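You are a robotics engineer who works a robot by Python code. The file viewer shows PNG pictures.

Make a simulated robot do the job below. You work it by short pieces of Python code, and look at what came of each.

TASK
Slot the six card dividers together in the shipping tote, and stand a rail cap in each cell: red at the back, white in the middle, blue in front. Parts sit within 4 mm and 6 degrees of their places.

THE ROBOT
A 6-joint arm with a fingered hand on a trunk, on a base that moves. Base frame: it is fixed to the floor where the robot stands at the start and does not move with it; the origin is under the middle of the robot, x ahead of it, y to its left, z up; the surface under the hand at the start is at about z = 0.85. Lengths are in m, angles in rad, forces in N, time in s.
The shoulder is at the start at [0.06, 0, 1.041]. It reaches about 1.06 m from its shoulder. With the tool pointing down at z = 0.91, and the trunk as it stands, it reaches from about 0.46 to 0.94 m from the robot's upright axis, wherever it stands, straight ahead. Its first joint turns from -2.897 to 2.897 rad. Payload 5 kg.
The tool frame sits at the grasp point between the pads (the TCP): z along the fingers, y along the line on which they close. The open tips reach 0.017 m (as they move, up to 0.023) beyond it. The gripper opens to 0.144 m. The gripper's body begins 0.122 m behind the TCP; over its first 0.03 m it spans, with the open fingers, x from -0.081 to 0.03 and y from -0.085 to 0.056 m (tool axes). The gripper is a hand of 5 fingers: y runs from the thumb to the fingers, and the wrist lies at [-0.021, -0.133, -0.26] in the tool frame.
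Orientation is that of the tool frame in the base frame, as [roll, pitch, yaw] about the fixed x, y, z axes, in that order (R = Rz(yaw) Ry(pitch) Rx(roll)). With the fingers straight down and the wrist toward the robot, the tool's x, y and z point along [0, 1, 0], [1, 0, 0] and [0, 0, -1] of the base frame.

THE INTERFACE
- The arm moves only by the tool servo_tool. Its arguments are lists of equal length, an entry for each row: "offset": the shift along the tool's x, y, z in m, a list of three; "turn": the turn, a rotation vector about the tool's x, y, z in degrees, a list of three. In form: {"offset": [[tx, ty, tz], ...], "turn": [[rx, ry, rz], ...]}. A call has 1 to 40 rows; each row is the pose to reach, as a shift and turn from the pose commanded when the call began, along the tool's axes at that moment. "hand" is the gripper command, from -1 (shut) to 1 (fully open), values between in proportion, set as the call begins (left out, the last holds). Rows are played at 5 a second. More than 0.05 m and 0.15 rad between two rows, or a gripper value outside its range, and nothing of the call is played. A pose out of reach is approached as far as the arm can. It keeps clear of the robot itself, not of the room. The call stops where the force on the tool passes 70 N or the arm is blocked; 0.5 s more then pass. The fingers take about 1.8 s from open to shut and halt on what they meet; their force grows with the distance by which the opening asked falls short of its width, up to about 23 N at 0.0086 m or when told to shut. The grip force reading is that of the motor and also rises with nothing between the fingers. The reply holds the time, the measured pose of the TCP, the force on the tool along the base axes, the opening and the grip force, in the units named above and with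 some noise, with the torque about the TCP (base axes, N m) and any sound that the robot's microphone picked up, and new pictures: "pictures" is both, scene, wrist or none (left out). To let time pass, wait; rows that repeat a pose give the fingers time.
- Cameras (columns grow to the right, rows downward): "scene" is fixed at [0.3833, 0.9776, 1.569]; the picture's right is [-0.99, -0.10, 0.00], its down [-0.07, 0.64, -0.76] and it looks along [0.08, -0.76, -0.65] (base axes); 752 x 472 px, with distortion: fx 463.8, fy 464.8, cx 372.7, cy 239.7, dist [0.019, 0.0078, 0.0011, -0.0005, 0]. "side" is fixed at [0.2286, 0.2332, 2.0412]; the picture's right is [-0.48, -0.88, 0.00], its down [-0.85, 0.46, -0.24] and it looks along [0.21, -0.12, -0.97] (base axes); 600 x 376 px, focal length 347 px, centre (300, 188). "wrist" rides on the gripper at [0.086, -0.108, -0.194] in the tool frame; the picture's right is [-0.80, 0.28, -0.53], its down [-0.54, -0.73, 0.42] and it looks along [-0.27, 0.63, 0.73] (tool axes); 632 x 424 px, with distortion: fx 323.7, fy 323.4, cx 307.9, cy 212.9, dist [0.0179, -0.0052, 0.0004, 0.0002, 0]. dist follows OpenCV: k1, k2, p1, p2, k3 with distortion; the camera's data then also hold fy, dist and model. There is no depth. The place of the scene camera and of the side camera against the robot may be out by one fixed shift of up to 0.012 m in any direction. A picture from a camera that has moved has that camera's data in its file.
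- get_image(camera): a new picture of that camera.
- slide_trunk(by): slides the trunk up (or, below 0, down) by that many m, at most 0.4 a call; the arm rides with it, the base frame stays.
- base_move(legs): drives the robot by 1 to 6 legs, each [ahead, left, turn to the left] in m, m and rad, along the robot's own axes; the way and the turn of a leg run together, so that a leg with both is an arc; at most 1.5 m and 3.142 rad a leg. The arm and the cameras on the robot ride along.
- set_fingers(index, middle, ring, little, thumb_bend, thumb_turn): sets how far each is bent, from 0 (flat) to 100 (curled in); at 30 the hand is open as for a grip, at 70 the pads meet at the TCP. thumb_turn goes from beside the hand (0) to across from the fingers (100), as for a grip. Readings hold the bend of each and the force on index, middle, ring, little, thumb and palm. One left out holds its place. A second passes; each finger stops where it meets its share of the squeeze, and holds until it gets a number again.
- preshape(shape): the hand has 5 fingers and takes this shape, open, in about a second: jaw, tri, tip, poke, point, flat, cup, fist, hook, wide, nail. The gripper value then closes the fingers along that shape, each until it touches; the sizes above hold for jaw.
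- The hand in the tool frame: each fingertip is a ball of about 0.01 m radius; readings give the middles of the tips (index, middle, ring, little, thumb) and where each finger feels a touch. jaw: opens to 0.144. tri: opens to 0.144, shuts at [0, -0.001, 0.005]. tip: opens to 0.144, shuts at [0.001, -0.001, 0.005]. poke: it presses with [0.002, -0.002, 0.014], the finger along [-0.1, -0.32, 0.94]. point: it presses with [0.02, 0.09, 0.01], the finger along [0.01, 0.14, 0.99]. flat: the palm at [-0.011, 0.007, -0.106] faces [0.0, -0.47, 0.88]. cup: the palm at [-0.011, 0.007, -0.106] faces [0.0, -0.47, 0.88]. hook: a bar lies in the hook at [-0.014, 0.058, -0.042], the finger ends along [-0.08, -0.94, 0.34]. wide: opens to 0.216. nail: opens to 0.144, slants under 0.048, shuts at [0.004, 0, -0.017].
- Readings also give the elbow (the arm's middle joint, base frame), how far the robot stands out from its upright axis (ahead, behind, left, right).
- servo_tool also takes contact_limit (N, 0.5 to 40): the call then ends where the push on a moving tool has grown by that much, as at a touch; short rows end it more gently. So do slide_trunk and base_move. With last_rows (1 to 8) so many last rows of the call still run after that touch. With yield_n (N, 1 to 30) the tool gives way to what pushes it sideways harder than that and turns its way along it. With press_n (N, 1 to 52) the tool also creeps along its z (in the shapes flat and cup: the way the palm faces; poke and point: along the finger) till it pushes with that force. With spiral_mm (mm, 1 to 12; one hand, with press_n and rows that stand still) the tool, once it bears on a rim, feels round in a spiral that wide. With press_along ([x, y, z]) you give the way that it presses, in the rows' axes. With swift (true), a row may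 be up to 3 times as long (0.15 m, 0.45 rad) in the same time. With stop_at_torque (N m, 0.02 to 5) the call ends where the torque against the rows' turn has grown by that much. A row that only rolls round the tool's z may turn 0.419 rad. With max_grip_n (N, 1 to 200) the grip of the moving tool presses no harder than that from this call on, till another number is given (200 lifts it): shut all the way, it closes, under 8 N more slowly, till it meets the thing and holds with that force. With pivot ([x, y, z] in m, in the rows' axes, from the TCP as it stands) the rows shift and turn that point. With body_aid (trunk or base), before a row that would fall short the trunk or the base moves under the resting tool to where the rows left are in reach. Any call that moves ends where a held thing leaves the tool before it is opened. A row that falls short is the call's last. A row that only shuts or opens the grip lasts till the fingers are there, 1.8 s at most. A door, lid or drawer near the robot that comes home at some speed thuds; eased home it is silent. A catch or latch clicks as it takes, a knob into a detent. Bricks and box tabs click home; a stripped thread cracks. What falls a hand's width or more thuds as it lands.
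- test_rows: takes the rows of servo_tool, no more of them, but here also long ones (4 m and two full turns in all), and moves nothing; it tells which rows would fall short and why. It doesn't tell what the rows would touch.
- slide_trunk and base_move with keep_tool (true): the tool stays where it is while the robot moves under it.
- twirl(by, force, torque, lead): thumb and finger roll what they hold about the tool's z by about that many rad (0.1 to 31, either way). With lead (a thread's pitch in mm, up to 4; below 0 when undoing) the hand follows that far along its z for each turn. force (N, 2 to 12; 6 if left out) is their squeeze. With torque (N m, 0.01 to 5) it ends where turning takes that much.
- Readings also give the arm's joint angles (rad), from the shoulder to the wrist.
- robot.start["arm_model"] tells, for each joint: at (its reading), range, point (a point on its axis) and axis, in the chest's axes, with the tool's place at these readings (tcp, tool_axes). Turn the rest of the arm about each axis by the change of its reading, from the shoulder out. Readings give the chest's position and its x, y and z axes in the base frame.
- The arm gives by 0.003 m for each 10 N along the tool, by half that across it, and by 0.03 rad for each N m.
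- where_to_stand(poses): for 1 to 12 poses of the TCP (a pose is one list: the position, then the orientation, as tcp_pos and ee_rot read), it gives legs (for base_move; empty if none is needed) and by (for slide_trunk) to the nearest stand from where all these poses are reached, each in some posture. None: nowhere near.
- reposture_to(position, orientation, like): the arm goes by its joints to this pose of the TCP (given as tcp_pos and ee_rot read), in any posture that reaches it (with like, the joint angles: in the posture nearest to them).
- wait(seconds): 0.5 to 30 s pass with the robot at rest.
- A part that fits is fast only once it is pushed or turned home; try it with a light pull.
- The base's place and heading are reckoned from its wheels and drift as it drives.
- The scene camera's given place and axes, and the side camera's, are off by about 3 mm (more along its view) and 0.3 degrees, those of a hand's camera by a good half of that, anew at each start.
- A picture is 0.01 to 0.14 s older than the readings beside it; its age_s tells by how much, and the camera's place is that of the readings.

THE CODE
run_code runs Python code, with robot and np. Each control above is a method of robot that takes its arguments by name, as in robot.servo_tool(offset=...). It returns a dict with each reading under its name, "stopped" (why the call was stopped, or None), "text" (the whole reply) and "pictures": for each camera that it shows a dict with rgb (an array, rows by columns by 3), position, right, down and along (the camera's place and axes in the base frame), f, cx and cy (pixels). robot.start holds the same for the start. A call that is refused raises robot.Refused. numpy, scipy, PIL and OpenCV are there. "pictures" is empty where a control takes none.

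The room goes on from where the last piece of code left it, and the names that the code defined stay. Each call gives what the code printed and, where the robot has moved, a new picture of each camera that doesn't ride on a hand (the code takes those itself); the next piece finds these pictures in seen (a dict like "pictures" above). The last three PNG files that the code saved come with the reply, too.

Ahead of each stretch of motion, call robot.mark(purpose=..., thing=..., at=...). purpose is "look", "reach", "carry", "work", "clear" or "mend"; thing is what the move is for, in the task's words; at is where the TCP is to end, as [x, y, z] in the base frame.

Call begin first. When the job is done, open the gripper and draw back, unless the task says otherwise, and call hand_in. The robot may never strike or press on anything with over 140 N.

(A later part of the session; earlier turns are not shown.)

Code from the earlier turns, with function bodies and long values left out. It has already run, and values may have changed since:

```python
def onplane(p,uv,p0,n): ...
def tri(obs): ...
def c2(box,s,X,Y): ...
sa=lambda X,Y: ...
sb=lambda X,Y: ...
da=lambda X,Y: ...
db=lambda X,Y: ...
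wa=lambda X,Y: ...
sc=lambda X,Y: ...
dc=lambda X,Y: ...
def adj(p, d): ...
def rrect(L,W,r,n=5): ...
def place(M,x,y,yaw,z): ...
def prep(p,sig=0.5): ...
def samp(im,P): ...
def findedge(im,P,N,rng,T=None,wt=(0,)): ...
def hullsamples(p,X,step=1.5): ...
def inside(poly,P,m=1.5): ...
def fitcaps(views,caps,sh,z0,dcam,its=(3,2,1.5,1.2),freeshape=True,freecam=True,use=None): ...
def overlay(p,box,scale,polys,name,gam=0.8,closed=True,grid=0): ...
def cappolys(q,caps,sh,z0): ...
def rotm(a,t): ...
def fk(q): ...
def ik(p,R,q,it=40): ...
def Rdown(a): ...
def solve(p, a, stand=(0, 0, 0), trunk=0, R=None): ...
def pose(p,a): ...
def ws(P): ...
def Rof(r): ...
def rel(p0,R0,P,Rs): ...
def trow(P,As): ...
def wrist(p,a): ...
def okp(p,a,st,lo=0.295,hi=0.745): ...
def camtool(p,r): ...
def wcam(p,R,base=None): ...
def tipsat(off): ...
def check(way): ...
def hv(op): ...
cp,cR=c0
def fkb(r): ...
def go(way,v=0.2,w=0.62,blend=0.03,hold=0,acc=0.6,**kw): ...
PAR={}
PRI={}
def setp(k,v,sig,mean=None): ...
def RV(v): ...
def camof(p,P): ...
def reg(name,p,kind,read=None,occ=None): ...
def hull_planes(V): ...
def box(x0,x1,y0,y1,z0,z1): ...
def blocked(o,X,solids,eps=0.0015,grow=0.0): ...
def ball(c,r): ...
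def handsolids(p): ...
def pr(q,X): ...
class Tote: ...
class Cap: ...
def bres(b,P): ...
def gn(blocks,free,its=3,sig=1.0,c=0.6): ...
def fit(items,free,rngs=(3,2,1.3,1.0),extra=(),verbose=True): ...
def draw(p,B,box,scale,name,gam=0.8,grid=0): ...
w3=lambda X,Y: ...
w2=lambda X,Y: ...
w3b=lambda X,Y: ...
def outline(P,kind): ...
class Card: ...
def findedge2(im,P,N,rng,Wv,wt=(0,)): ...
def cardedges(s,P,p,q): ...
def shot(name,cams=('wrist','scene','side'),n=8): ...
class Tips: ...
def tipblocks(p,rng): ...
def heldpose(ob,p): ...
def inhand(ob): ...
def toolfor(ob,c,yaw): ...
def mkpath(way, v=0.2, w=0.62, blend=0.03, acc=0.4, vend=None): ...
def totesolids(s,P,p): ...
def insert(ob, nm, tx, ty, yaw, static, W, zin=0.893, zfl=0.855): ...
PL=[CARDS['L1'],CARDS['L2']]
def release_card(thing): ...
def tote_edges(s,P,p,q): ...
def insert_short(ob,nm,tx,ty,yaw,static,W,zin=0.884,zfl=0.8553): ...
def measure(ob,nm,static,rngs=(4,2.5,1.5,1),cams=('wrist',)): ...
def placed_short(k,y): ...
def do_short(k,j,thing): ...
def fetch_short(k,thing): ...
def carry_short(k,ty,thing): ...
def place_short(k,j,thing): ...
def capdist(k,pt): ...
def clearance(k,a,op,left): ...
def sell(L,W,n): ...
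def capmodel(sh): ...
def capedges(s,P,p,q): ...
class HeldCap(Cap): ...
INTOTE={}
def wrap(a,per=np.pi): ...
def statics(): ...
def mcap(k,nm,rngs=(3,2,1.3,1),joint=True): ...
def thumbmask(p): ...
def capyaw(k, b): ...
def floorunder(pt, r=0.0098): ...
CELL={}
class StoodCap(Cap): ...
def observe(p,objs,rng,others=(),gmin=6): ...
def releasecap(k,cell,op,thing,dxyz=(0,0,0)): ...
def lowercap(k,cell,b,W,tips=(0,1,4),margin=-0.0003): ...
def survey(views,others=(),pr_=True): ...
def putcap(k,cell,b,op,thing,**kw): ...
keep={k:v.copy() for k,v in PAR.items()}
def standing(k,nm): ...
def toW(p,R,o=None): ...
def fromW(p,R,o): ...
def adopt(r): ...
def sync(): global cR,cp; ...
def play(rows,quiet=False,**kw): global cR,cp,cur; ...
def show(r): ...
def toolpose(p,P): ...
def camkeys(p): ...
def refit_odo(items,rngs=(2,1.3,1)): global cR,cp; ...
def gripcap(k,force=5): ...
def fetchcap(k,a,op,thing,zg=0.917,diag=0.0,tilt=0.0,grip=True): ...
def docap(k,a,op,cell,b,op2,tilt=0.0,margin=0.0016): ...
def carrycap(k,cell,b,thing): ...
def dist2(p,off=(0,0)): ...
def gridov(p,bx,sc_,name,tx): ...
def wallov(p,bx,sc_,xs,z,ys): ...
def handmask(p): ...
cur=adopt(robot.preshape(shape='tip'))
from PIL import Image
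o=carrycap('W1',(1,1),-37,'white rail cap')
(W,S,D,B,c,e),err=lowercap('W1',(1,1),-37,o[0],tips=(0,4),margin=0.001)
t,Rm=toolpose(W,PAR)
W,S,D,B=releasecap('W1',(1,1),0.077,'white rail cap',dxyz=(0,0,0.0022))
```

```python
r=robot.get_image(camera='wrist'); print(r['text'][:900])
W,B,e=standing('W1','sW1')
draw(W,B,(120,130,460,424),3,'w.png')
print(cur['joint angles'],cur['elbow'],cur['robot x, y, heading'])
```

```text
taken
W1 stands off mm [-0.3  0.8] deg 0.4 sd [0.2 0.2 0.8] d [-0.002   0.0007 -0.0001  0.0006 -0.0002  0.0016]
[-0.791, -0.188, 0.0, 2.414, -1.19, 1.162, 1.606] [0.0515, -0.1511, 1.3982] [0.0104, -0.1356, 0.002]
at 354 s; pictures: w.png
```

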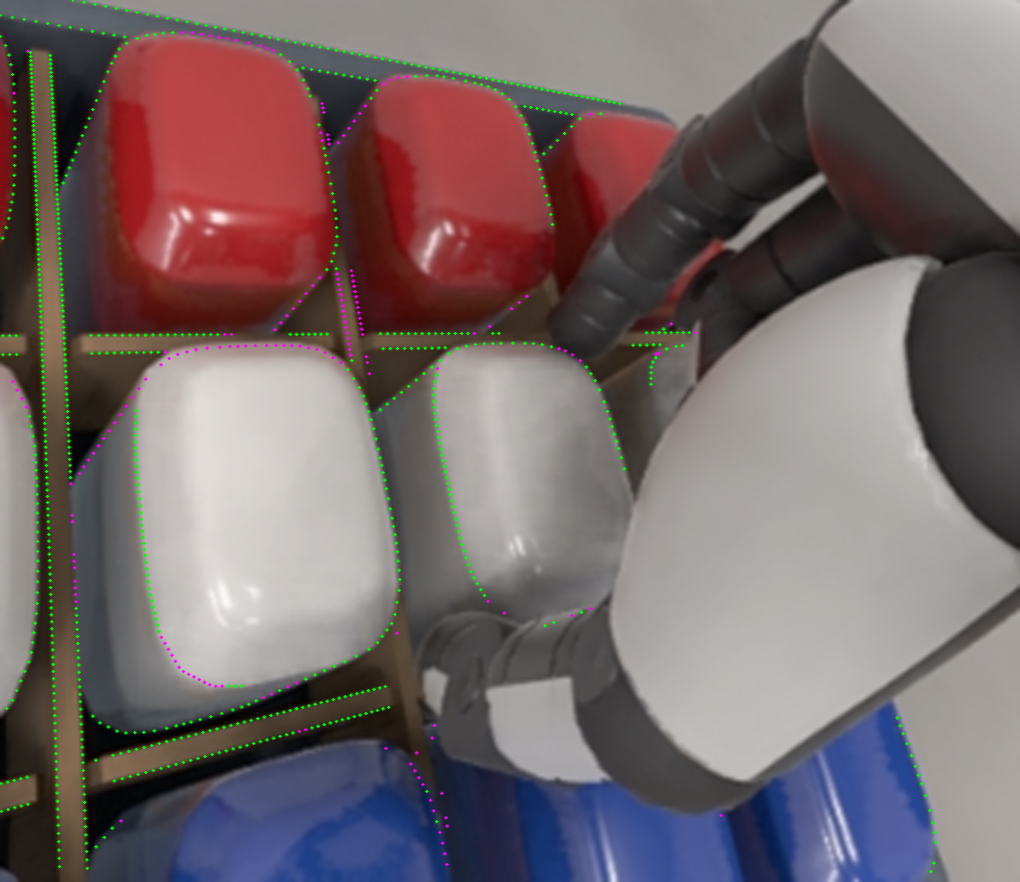

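```python
cpos=np.array([0.086,-0.108,-0.194]); cr=np.array([-0.80,0.28,-0.53]); cd=np.array([-0.54,-0.73,0.42]); ca=np.array([-0.27,0.63,0.73])
C=np.array([[x,y,0.92] for x in (0.30,0.56) for y in (-0.08,0.27)])
for p in [(0.40,-0.10,1.12),(0.36,-0.10,1.12),(0.36,-0.14,1.12),(0.33,-0.12,1.12),(0.33,-0.16,1.12)]:
  for a in (-10,0,15):
    R=Rdown(np.radians(a)); q=(C-np.array(p))@R-cpos
    uv=np.c_[307.9+323.7*(q@cr)/(q@ca),212.9+323.4*(q@cd)/(q@ca)]
    way=[(cp+[0,0,0.05],cR,0.08),(p,R,0.18)]
    print(p,a,uv.round(0).tolist(),check(way)[:70])
```

```text
(0.4, -0.1, 1.12) -10 [[163.0, 425.0], [-459.0, 327.0], [235.0, 209.0], [-80.0, 70.0]] would fall short: row 4, 5, 6 (row 4: the arm would meet the robot's b
(0.4, -0.1, 1.12) 0 [[148.0, 416.0], [-342.0, 222.0], [253.0, 217.0], [0.0, 57.0]] would fall short: row 4, 5, 6 (row 4: the arm would meet the robot's b
(0.4, -0.1, 1.12) 15 [[128.0, 396.0], [-183.0, 127.0], [276.0, 232.0], [98.0, 55.0]] would fall short: row 5, 6, 7 (row 5: the arm would meet the robot's b
(0.36, -0.1, 1.12) -10 [[178.0, 380.0], [-365.0, 263.0], [242.0, 188.0], [-50.0, 49.0]] would fall short: row 4, 5, 6 (row 4: the arm would meet the robot's b
(0.36, -0.1, 1.12) 0 [[170.0, 373.0], [-259.0, 182.0], [263.0, 198.0], [28.0, 43.0]] would fall short: row 4, 5, 6 (row 4: the arm would meet the robot's b
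(0.36, -0.1, 1.12) 15 [[161.0, 360.0], [-118.0, 110.0], [290.0, 217.0], [123.0, 49.0]] would fall short: row 4, 5, 6, 7 (row 4: the arm would meet the robot'
(0.36, -0.14, 1.12) -10 [[139.0, 371.0], [-475.0, 240.0], [217.0, 176.0], [-97.0, 27.0]] would fall short: row 4, 5, 6, 7 (row 4: the arm would meet the robot'
(0.36, -0.14, 1.12) 0 [[134.0, 357.0], [-331.0, 150.0], [240.0, 183.0], [-6.0, 21.0]] would fall short: row 4, 5, 6, 7 (row 4: the arm would meet the robot'
(0.36, -0.14, 1.12) 15 [[132.0, 334.0], [-154.0, 78.0], [272.0, 199.0], [102.0, 28.0]] would fall short: row 4, 5, 6, 7 (row 4: the arm would meet the robot'
(0.33, -0.12, 1.12) -10 [[170.0, 345.0], [-354.0, 212.0], [235.0, 167.0], [-51.0, 25.0]] would fall short: row 4, 5, 6, 7 (row 4: the arm would meet the robot'
(0.33, -0.12, 1.12) 0 [[169.0, 336.0], [-239.0, 142.0], [259.0, 177.0], [31.0, 23.0]] would fall short: row 4, 5, 6, 7 (row 4: the arm would meet the robot'
(0.33, -0.12, 1.12) 15 [[169.0, 324.0], [-93.0, 85.0], [291.0, 197.0], [130.0, 34.0]] would fall short: row 4, 5, 6, 7 (row 4: the arm would meet the robot'
(0.33, -0.16, 1.12) -10 [[131.0, 335.0], [-457.0, 186.0], [210.0, 155.0], [-98.0, 2.0]] would fall short: row 4, 5, 6, 7 (row 4: the arm would meet the robot'
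(0.33, -0.16, 1.12) 0 [[134.0, 320.0], [-306.0, 111.0], [237.0, 163.0], [-1.0, 1.0]] would fall short: row 4, 5, 6, 7 (row 4: the arm would meet the robot'
(0.33, -0.16, 1.12) 15 [[142.0, 299.0], [-127.0, 54.0], [274.0, 180.0], [110.0, 14.0]] would fall short: row 4, 5, 6, 7 (row 4: the arm would meet the robot'
at 354 s; pictures: scene, side
```

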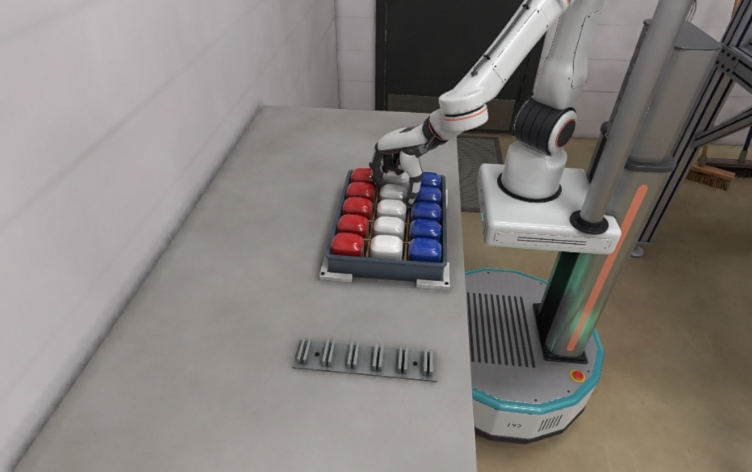

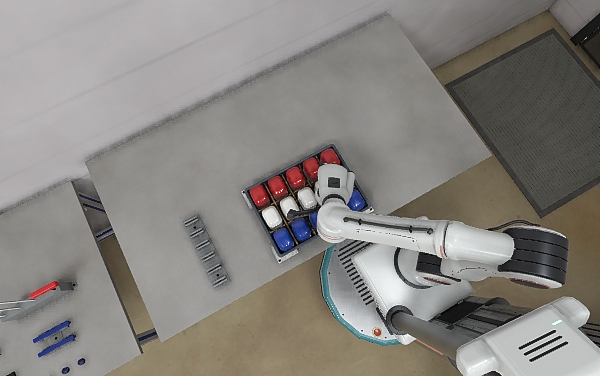

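```python
for p in [(0.43,-0.18,1.08),(0.47,-0.18,1.08),(0.50,-0.16,1.08),(0.53,-0.16,1.10)]:
  for a in (-34,-15,0):
    R=Rdown(np.radians(a))
    way=[(cp+[0,0,0.05],cR,0.08),(p,R,0.18)]
    print(p,a,check(way)[:90])
print(robot.start['tcp_pos'])
```

```text
(0.43, -0.18, 1.08) -34 would fall short: row 5, 6, 7 (row 5: the arm would meet the robot's body; short by 0.021 
(0.43, -0.18, 1.08) -15 would fall short: row 5, 6, 7 (row 5: the arm would meet the robot's body; short by 0.064 
(0.43, -0.18, 1.08) 0 would fall short: row 4, 5, 6, 7 (row 4: the arm would meet the robot's body; short by 0.0
(0.47, -0.18, 1.08) -34 every row is in reach
(0.47, -0.18, 1.08) -15 every row is in reach
(0.47, -0.18, 1.08) 0 every row is in reach
(0.5, -0.16, 1.08) -34 every row is in reach
(0.5, -0.16, 1.08) -15 every row is in reach
(0.5, -0.16, 1.08) 0 every row is in reach
(0.53, -0.16, 1.1) -34 every row is in reach
(0.53, -0.16, 1.1) -15 every row is in reach
(0.53, -0.16, 1.1) 0 every row is in reach
[0.4088, -0.1998, 1.1133]
at 354 s; pictures: scene, side
```

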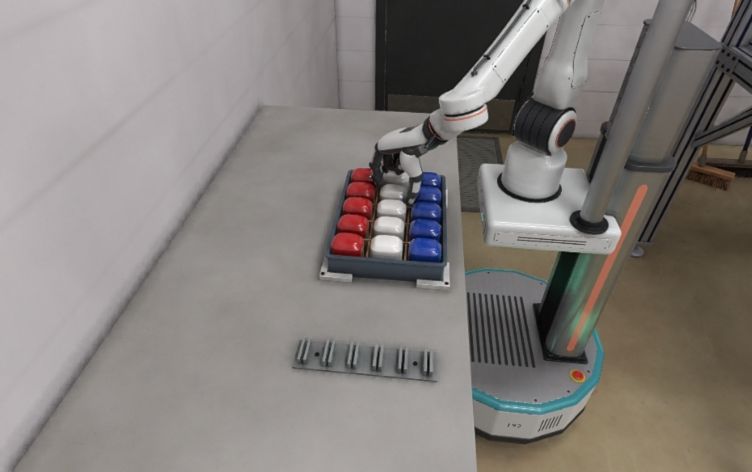

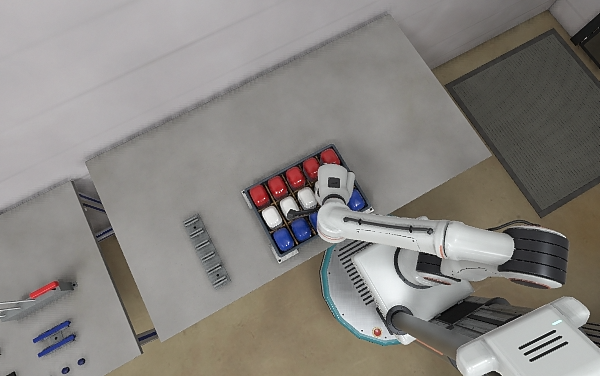

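```python
pe=np.array([0.50,-0.17,1.08]); Re=Rdown(np.radians(-20))
robot.mark(purpose='clear',thing='shipping tote',at=[float(v) for v in pe])
go([(cp+[0,0,0.015],cR,0.05),(cp+[0,0,0.055],cR,0.11)],acc=0.3,blend=0.008)
print(cur['finger forces'],cur['opening'])
if not cur['stopped'] and max(cur['finger forces'])<1:
    W0,S0,D0=shot('up1')
    go([(cp+[0.004,-0.012,0.03],cR,0.15),(pe,Re,0.2)],blend=0.03,acc=0.4,hand=1)
    W,S,D=shot('final')
    Image.fromarray(W0['rgb']).save('w.png')
```

```text
stop: - | clock=355.1 tcp_pos=[0.4291, 0.0271, 0.9814] force=[-0.7, 0.0, -0.5] opening=0.077 finger forces=[0.0, 0.1, 0.0, 0.0, 0.0, 0.0]   cmd [0.4285 0.0275 0.9802] meas-cmd mm [ 0.6 -0.4  1.2] rot [ 0.0028  0.0036 -0.0014]
[0.0, 0.1, 0.0, 0.0, 0.0, 0.0] 0.077
stop: - | clock=357.5 tcp_pos=[0.5014, -0.1713, 1.0791] force=[0.8, -0.2, 0.1] opening=0.137 finger forces=[0.0, 0.0, 0.0, 0.0, 0.0, 0.0]   cmd [ 0.5  -0.17  1.08] meas-cmd mm [ 1.4 -1.3 -0.9] rot [-0.002   0.0003 -0.0067]
at 361 s; pictures: scene, side, w.png
```

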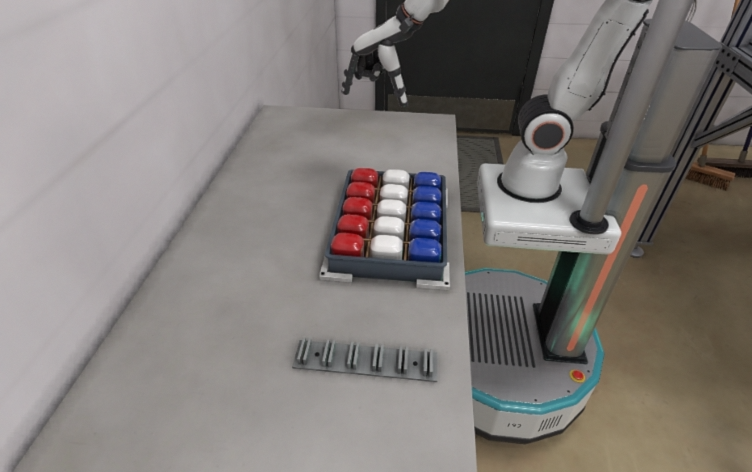

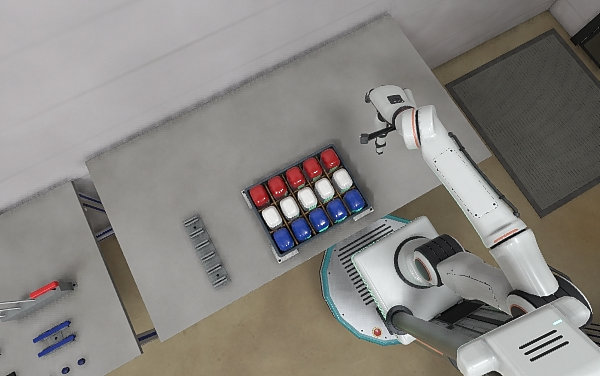

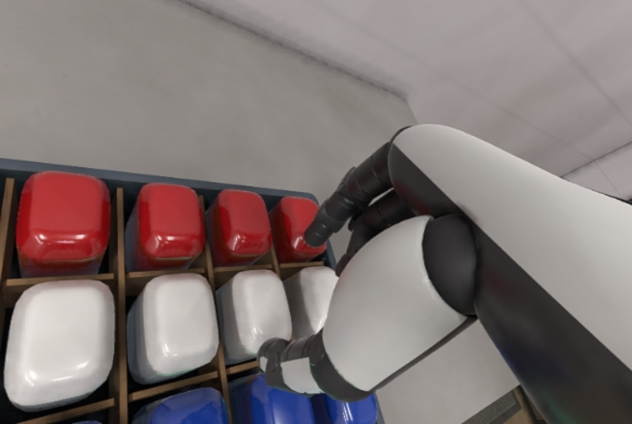

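```python
for k,ob in INTOTE.items(): PRI[ob.key]=(PAR[ob.key].copy(),np.array([.004,.004,.08]))
B=survey([W0,S,D])
print('tote before',keep['tote'],'now',PAR['tote'])
for o_ in PL:
    v=PAR[o_.key]; print(o_.key,'rel tote mm',((v[:2]-PAR['tote'][:2])*1000).round(1),'z',v[2].round(4),'deg',np.degrees(v[3:]).round(1))
Image.fromarray(S['rgb']).crop((300,150,470,300)).resize((1020,900),Image.LANCZOS).save('s.png')
Image.fromarray(D['rgb']).crop((230,130,390,275)).resize((960,870),Image.LANCZOS).save('d.png')
draw(D,B,(230,130,390,275),6,'w.png')
```

```text
tote [ 0.4288  0.0941 -0.0003] L1[0.4695 0.095 ] L2[0.3883 0.0951] S1[ 0.4286 -0.0053] S2[0.4286 0.0622] S3[0.4286 0.1286] S4[0.429  0.1948]
   R1 (2, 4) [2.2 1. ] deg -1.7 sd [0.5 0.6 2.5]
   W2 (1, 4) [-0.  -1.8] deg 1.4 sd [0.5 0.6 2.4]
   B3 (0, 2) [1.8 0.5] deg -0.4 sd [0.2 0.4 1.3]
   B4 (0, 1) [0.7 0.4] deg 1.1 sd [0.3 0.4 2.4]
   B5 (0, 0) [0.2 0.9] deg 0.8 sd [0.6 0.7 2.7]
   R5 (2, 0) [-1.   0.3] deg -0.7 sd [0.4 0.6 2.6]
   R4 (2, 2) [-0.7 -0.4] deg -0.0 sd [0.3 0.2 0.7]
   W5 (1, 2) [-0.2 -0.6] deg 0.8 sd [0.2 0.2 0.5]
   W4 (1, 0) [-0.9 -0.9] deg -0.2 sd [0.3 0.3 1.2]
   R2 (2, 1) [0.2 1. ] deg 0.2 sd [0.3 0.3 1.3]
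   R3 (2, 3) [0. 1.] deg -1.1 sd [0.2 0.2 0.4]
   B1 (0, 4) [-0.1 -0.6] deg 0.8 sd [0.6 0.6 2.4]
   B2 (0, 3) [0.6 0.3] deg -1.3 sd [0.6 0.7 2.6]
   W3 (1, 3) [ 0.2 -1. ] deg -1.2 sd [0.2 0.2 0.3]
   W1 (1, 1) [-0.5  1.1] deg 0.2 sd [0.2 0.2 0.8]
tote before [ 0.4289  0.0943 -0.0002] now [ 0.4288  0.0941 -0.0003]
L1 rel tote mm [40.7  0.9] z 0.88 deg [90.1 -0.  -0.2]
L2 rel tote mm [-40.5   0.9] z 0.88 deg [90.   0.  -0.2]
S1 rel tote mm [ -0.2 -99.4] z 0.8802 deg [ 0.3  0.  -0.1]
S2 rel tote mm [ -0.2 -32. ] z 0.8801 deg [-0.5 -0.  -0.3]
S3 rel tote mm [-0.2 34.4] z 0.8806 deg [-0.1  0.   0.2]
S4 rel tote mm [  0.2 100.6] z 0.8803 deg [-0.3  0.   0.2]
at 361 s; pictures: s.png, d.png, w.png
```

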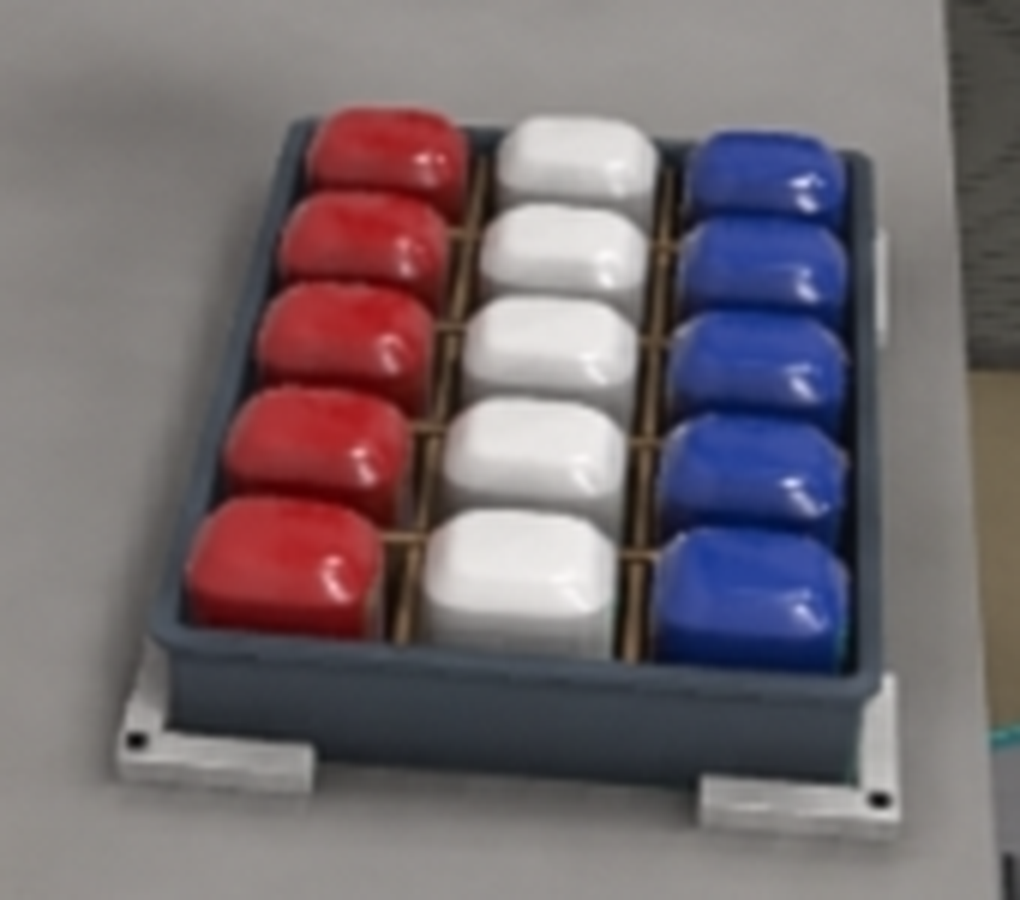

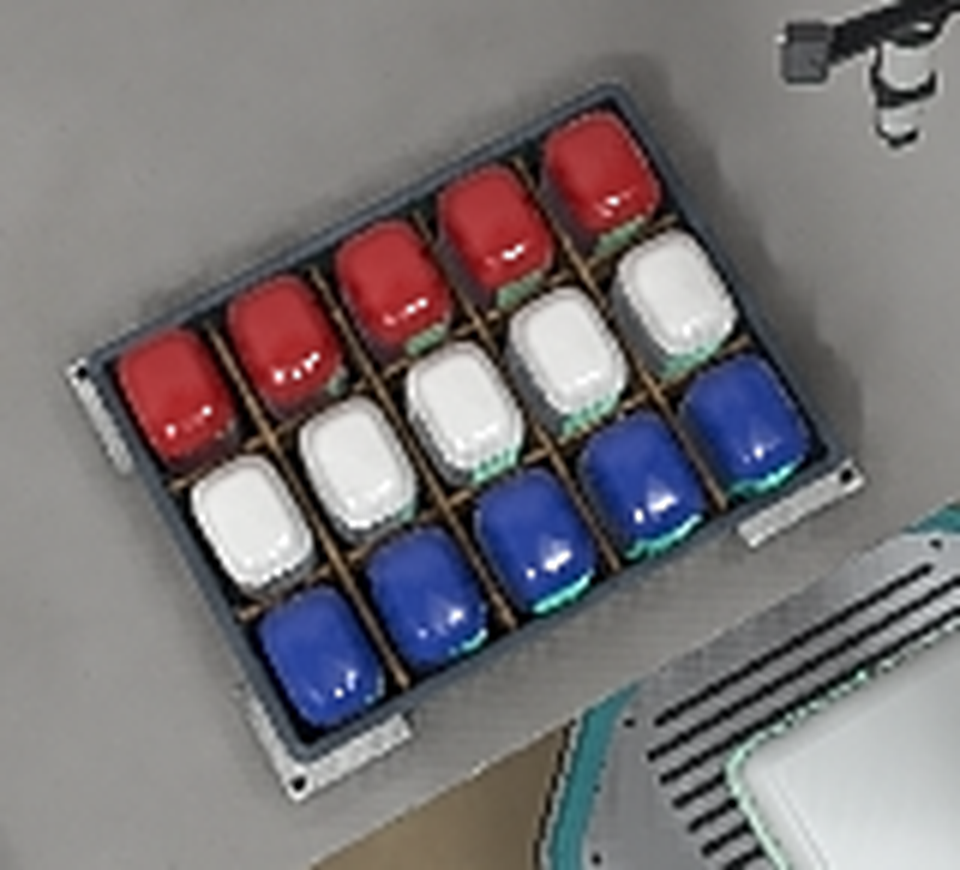

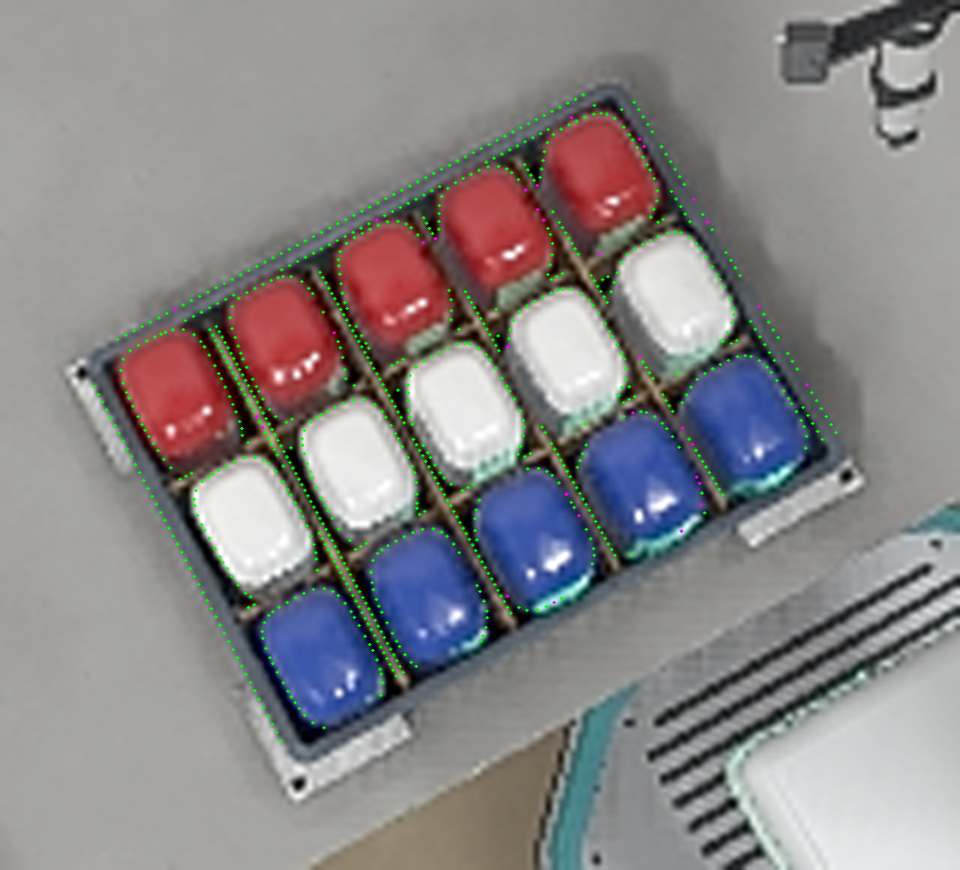

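Request:
hand_in()

```text
Handed in.
```

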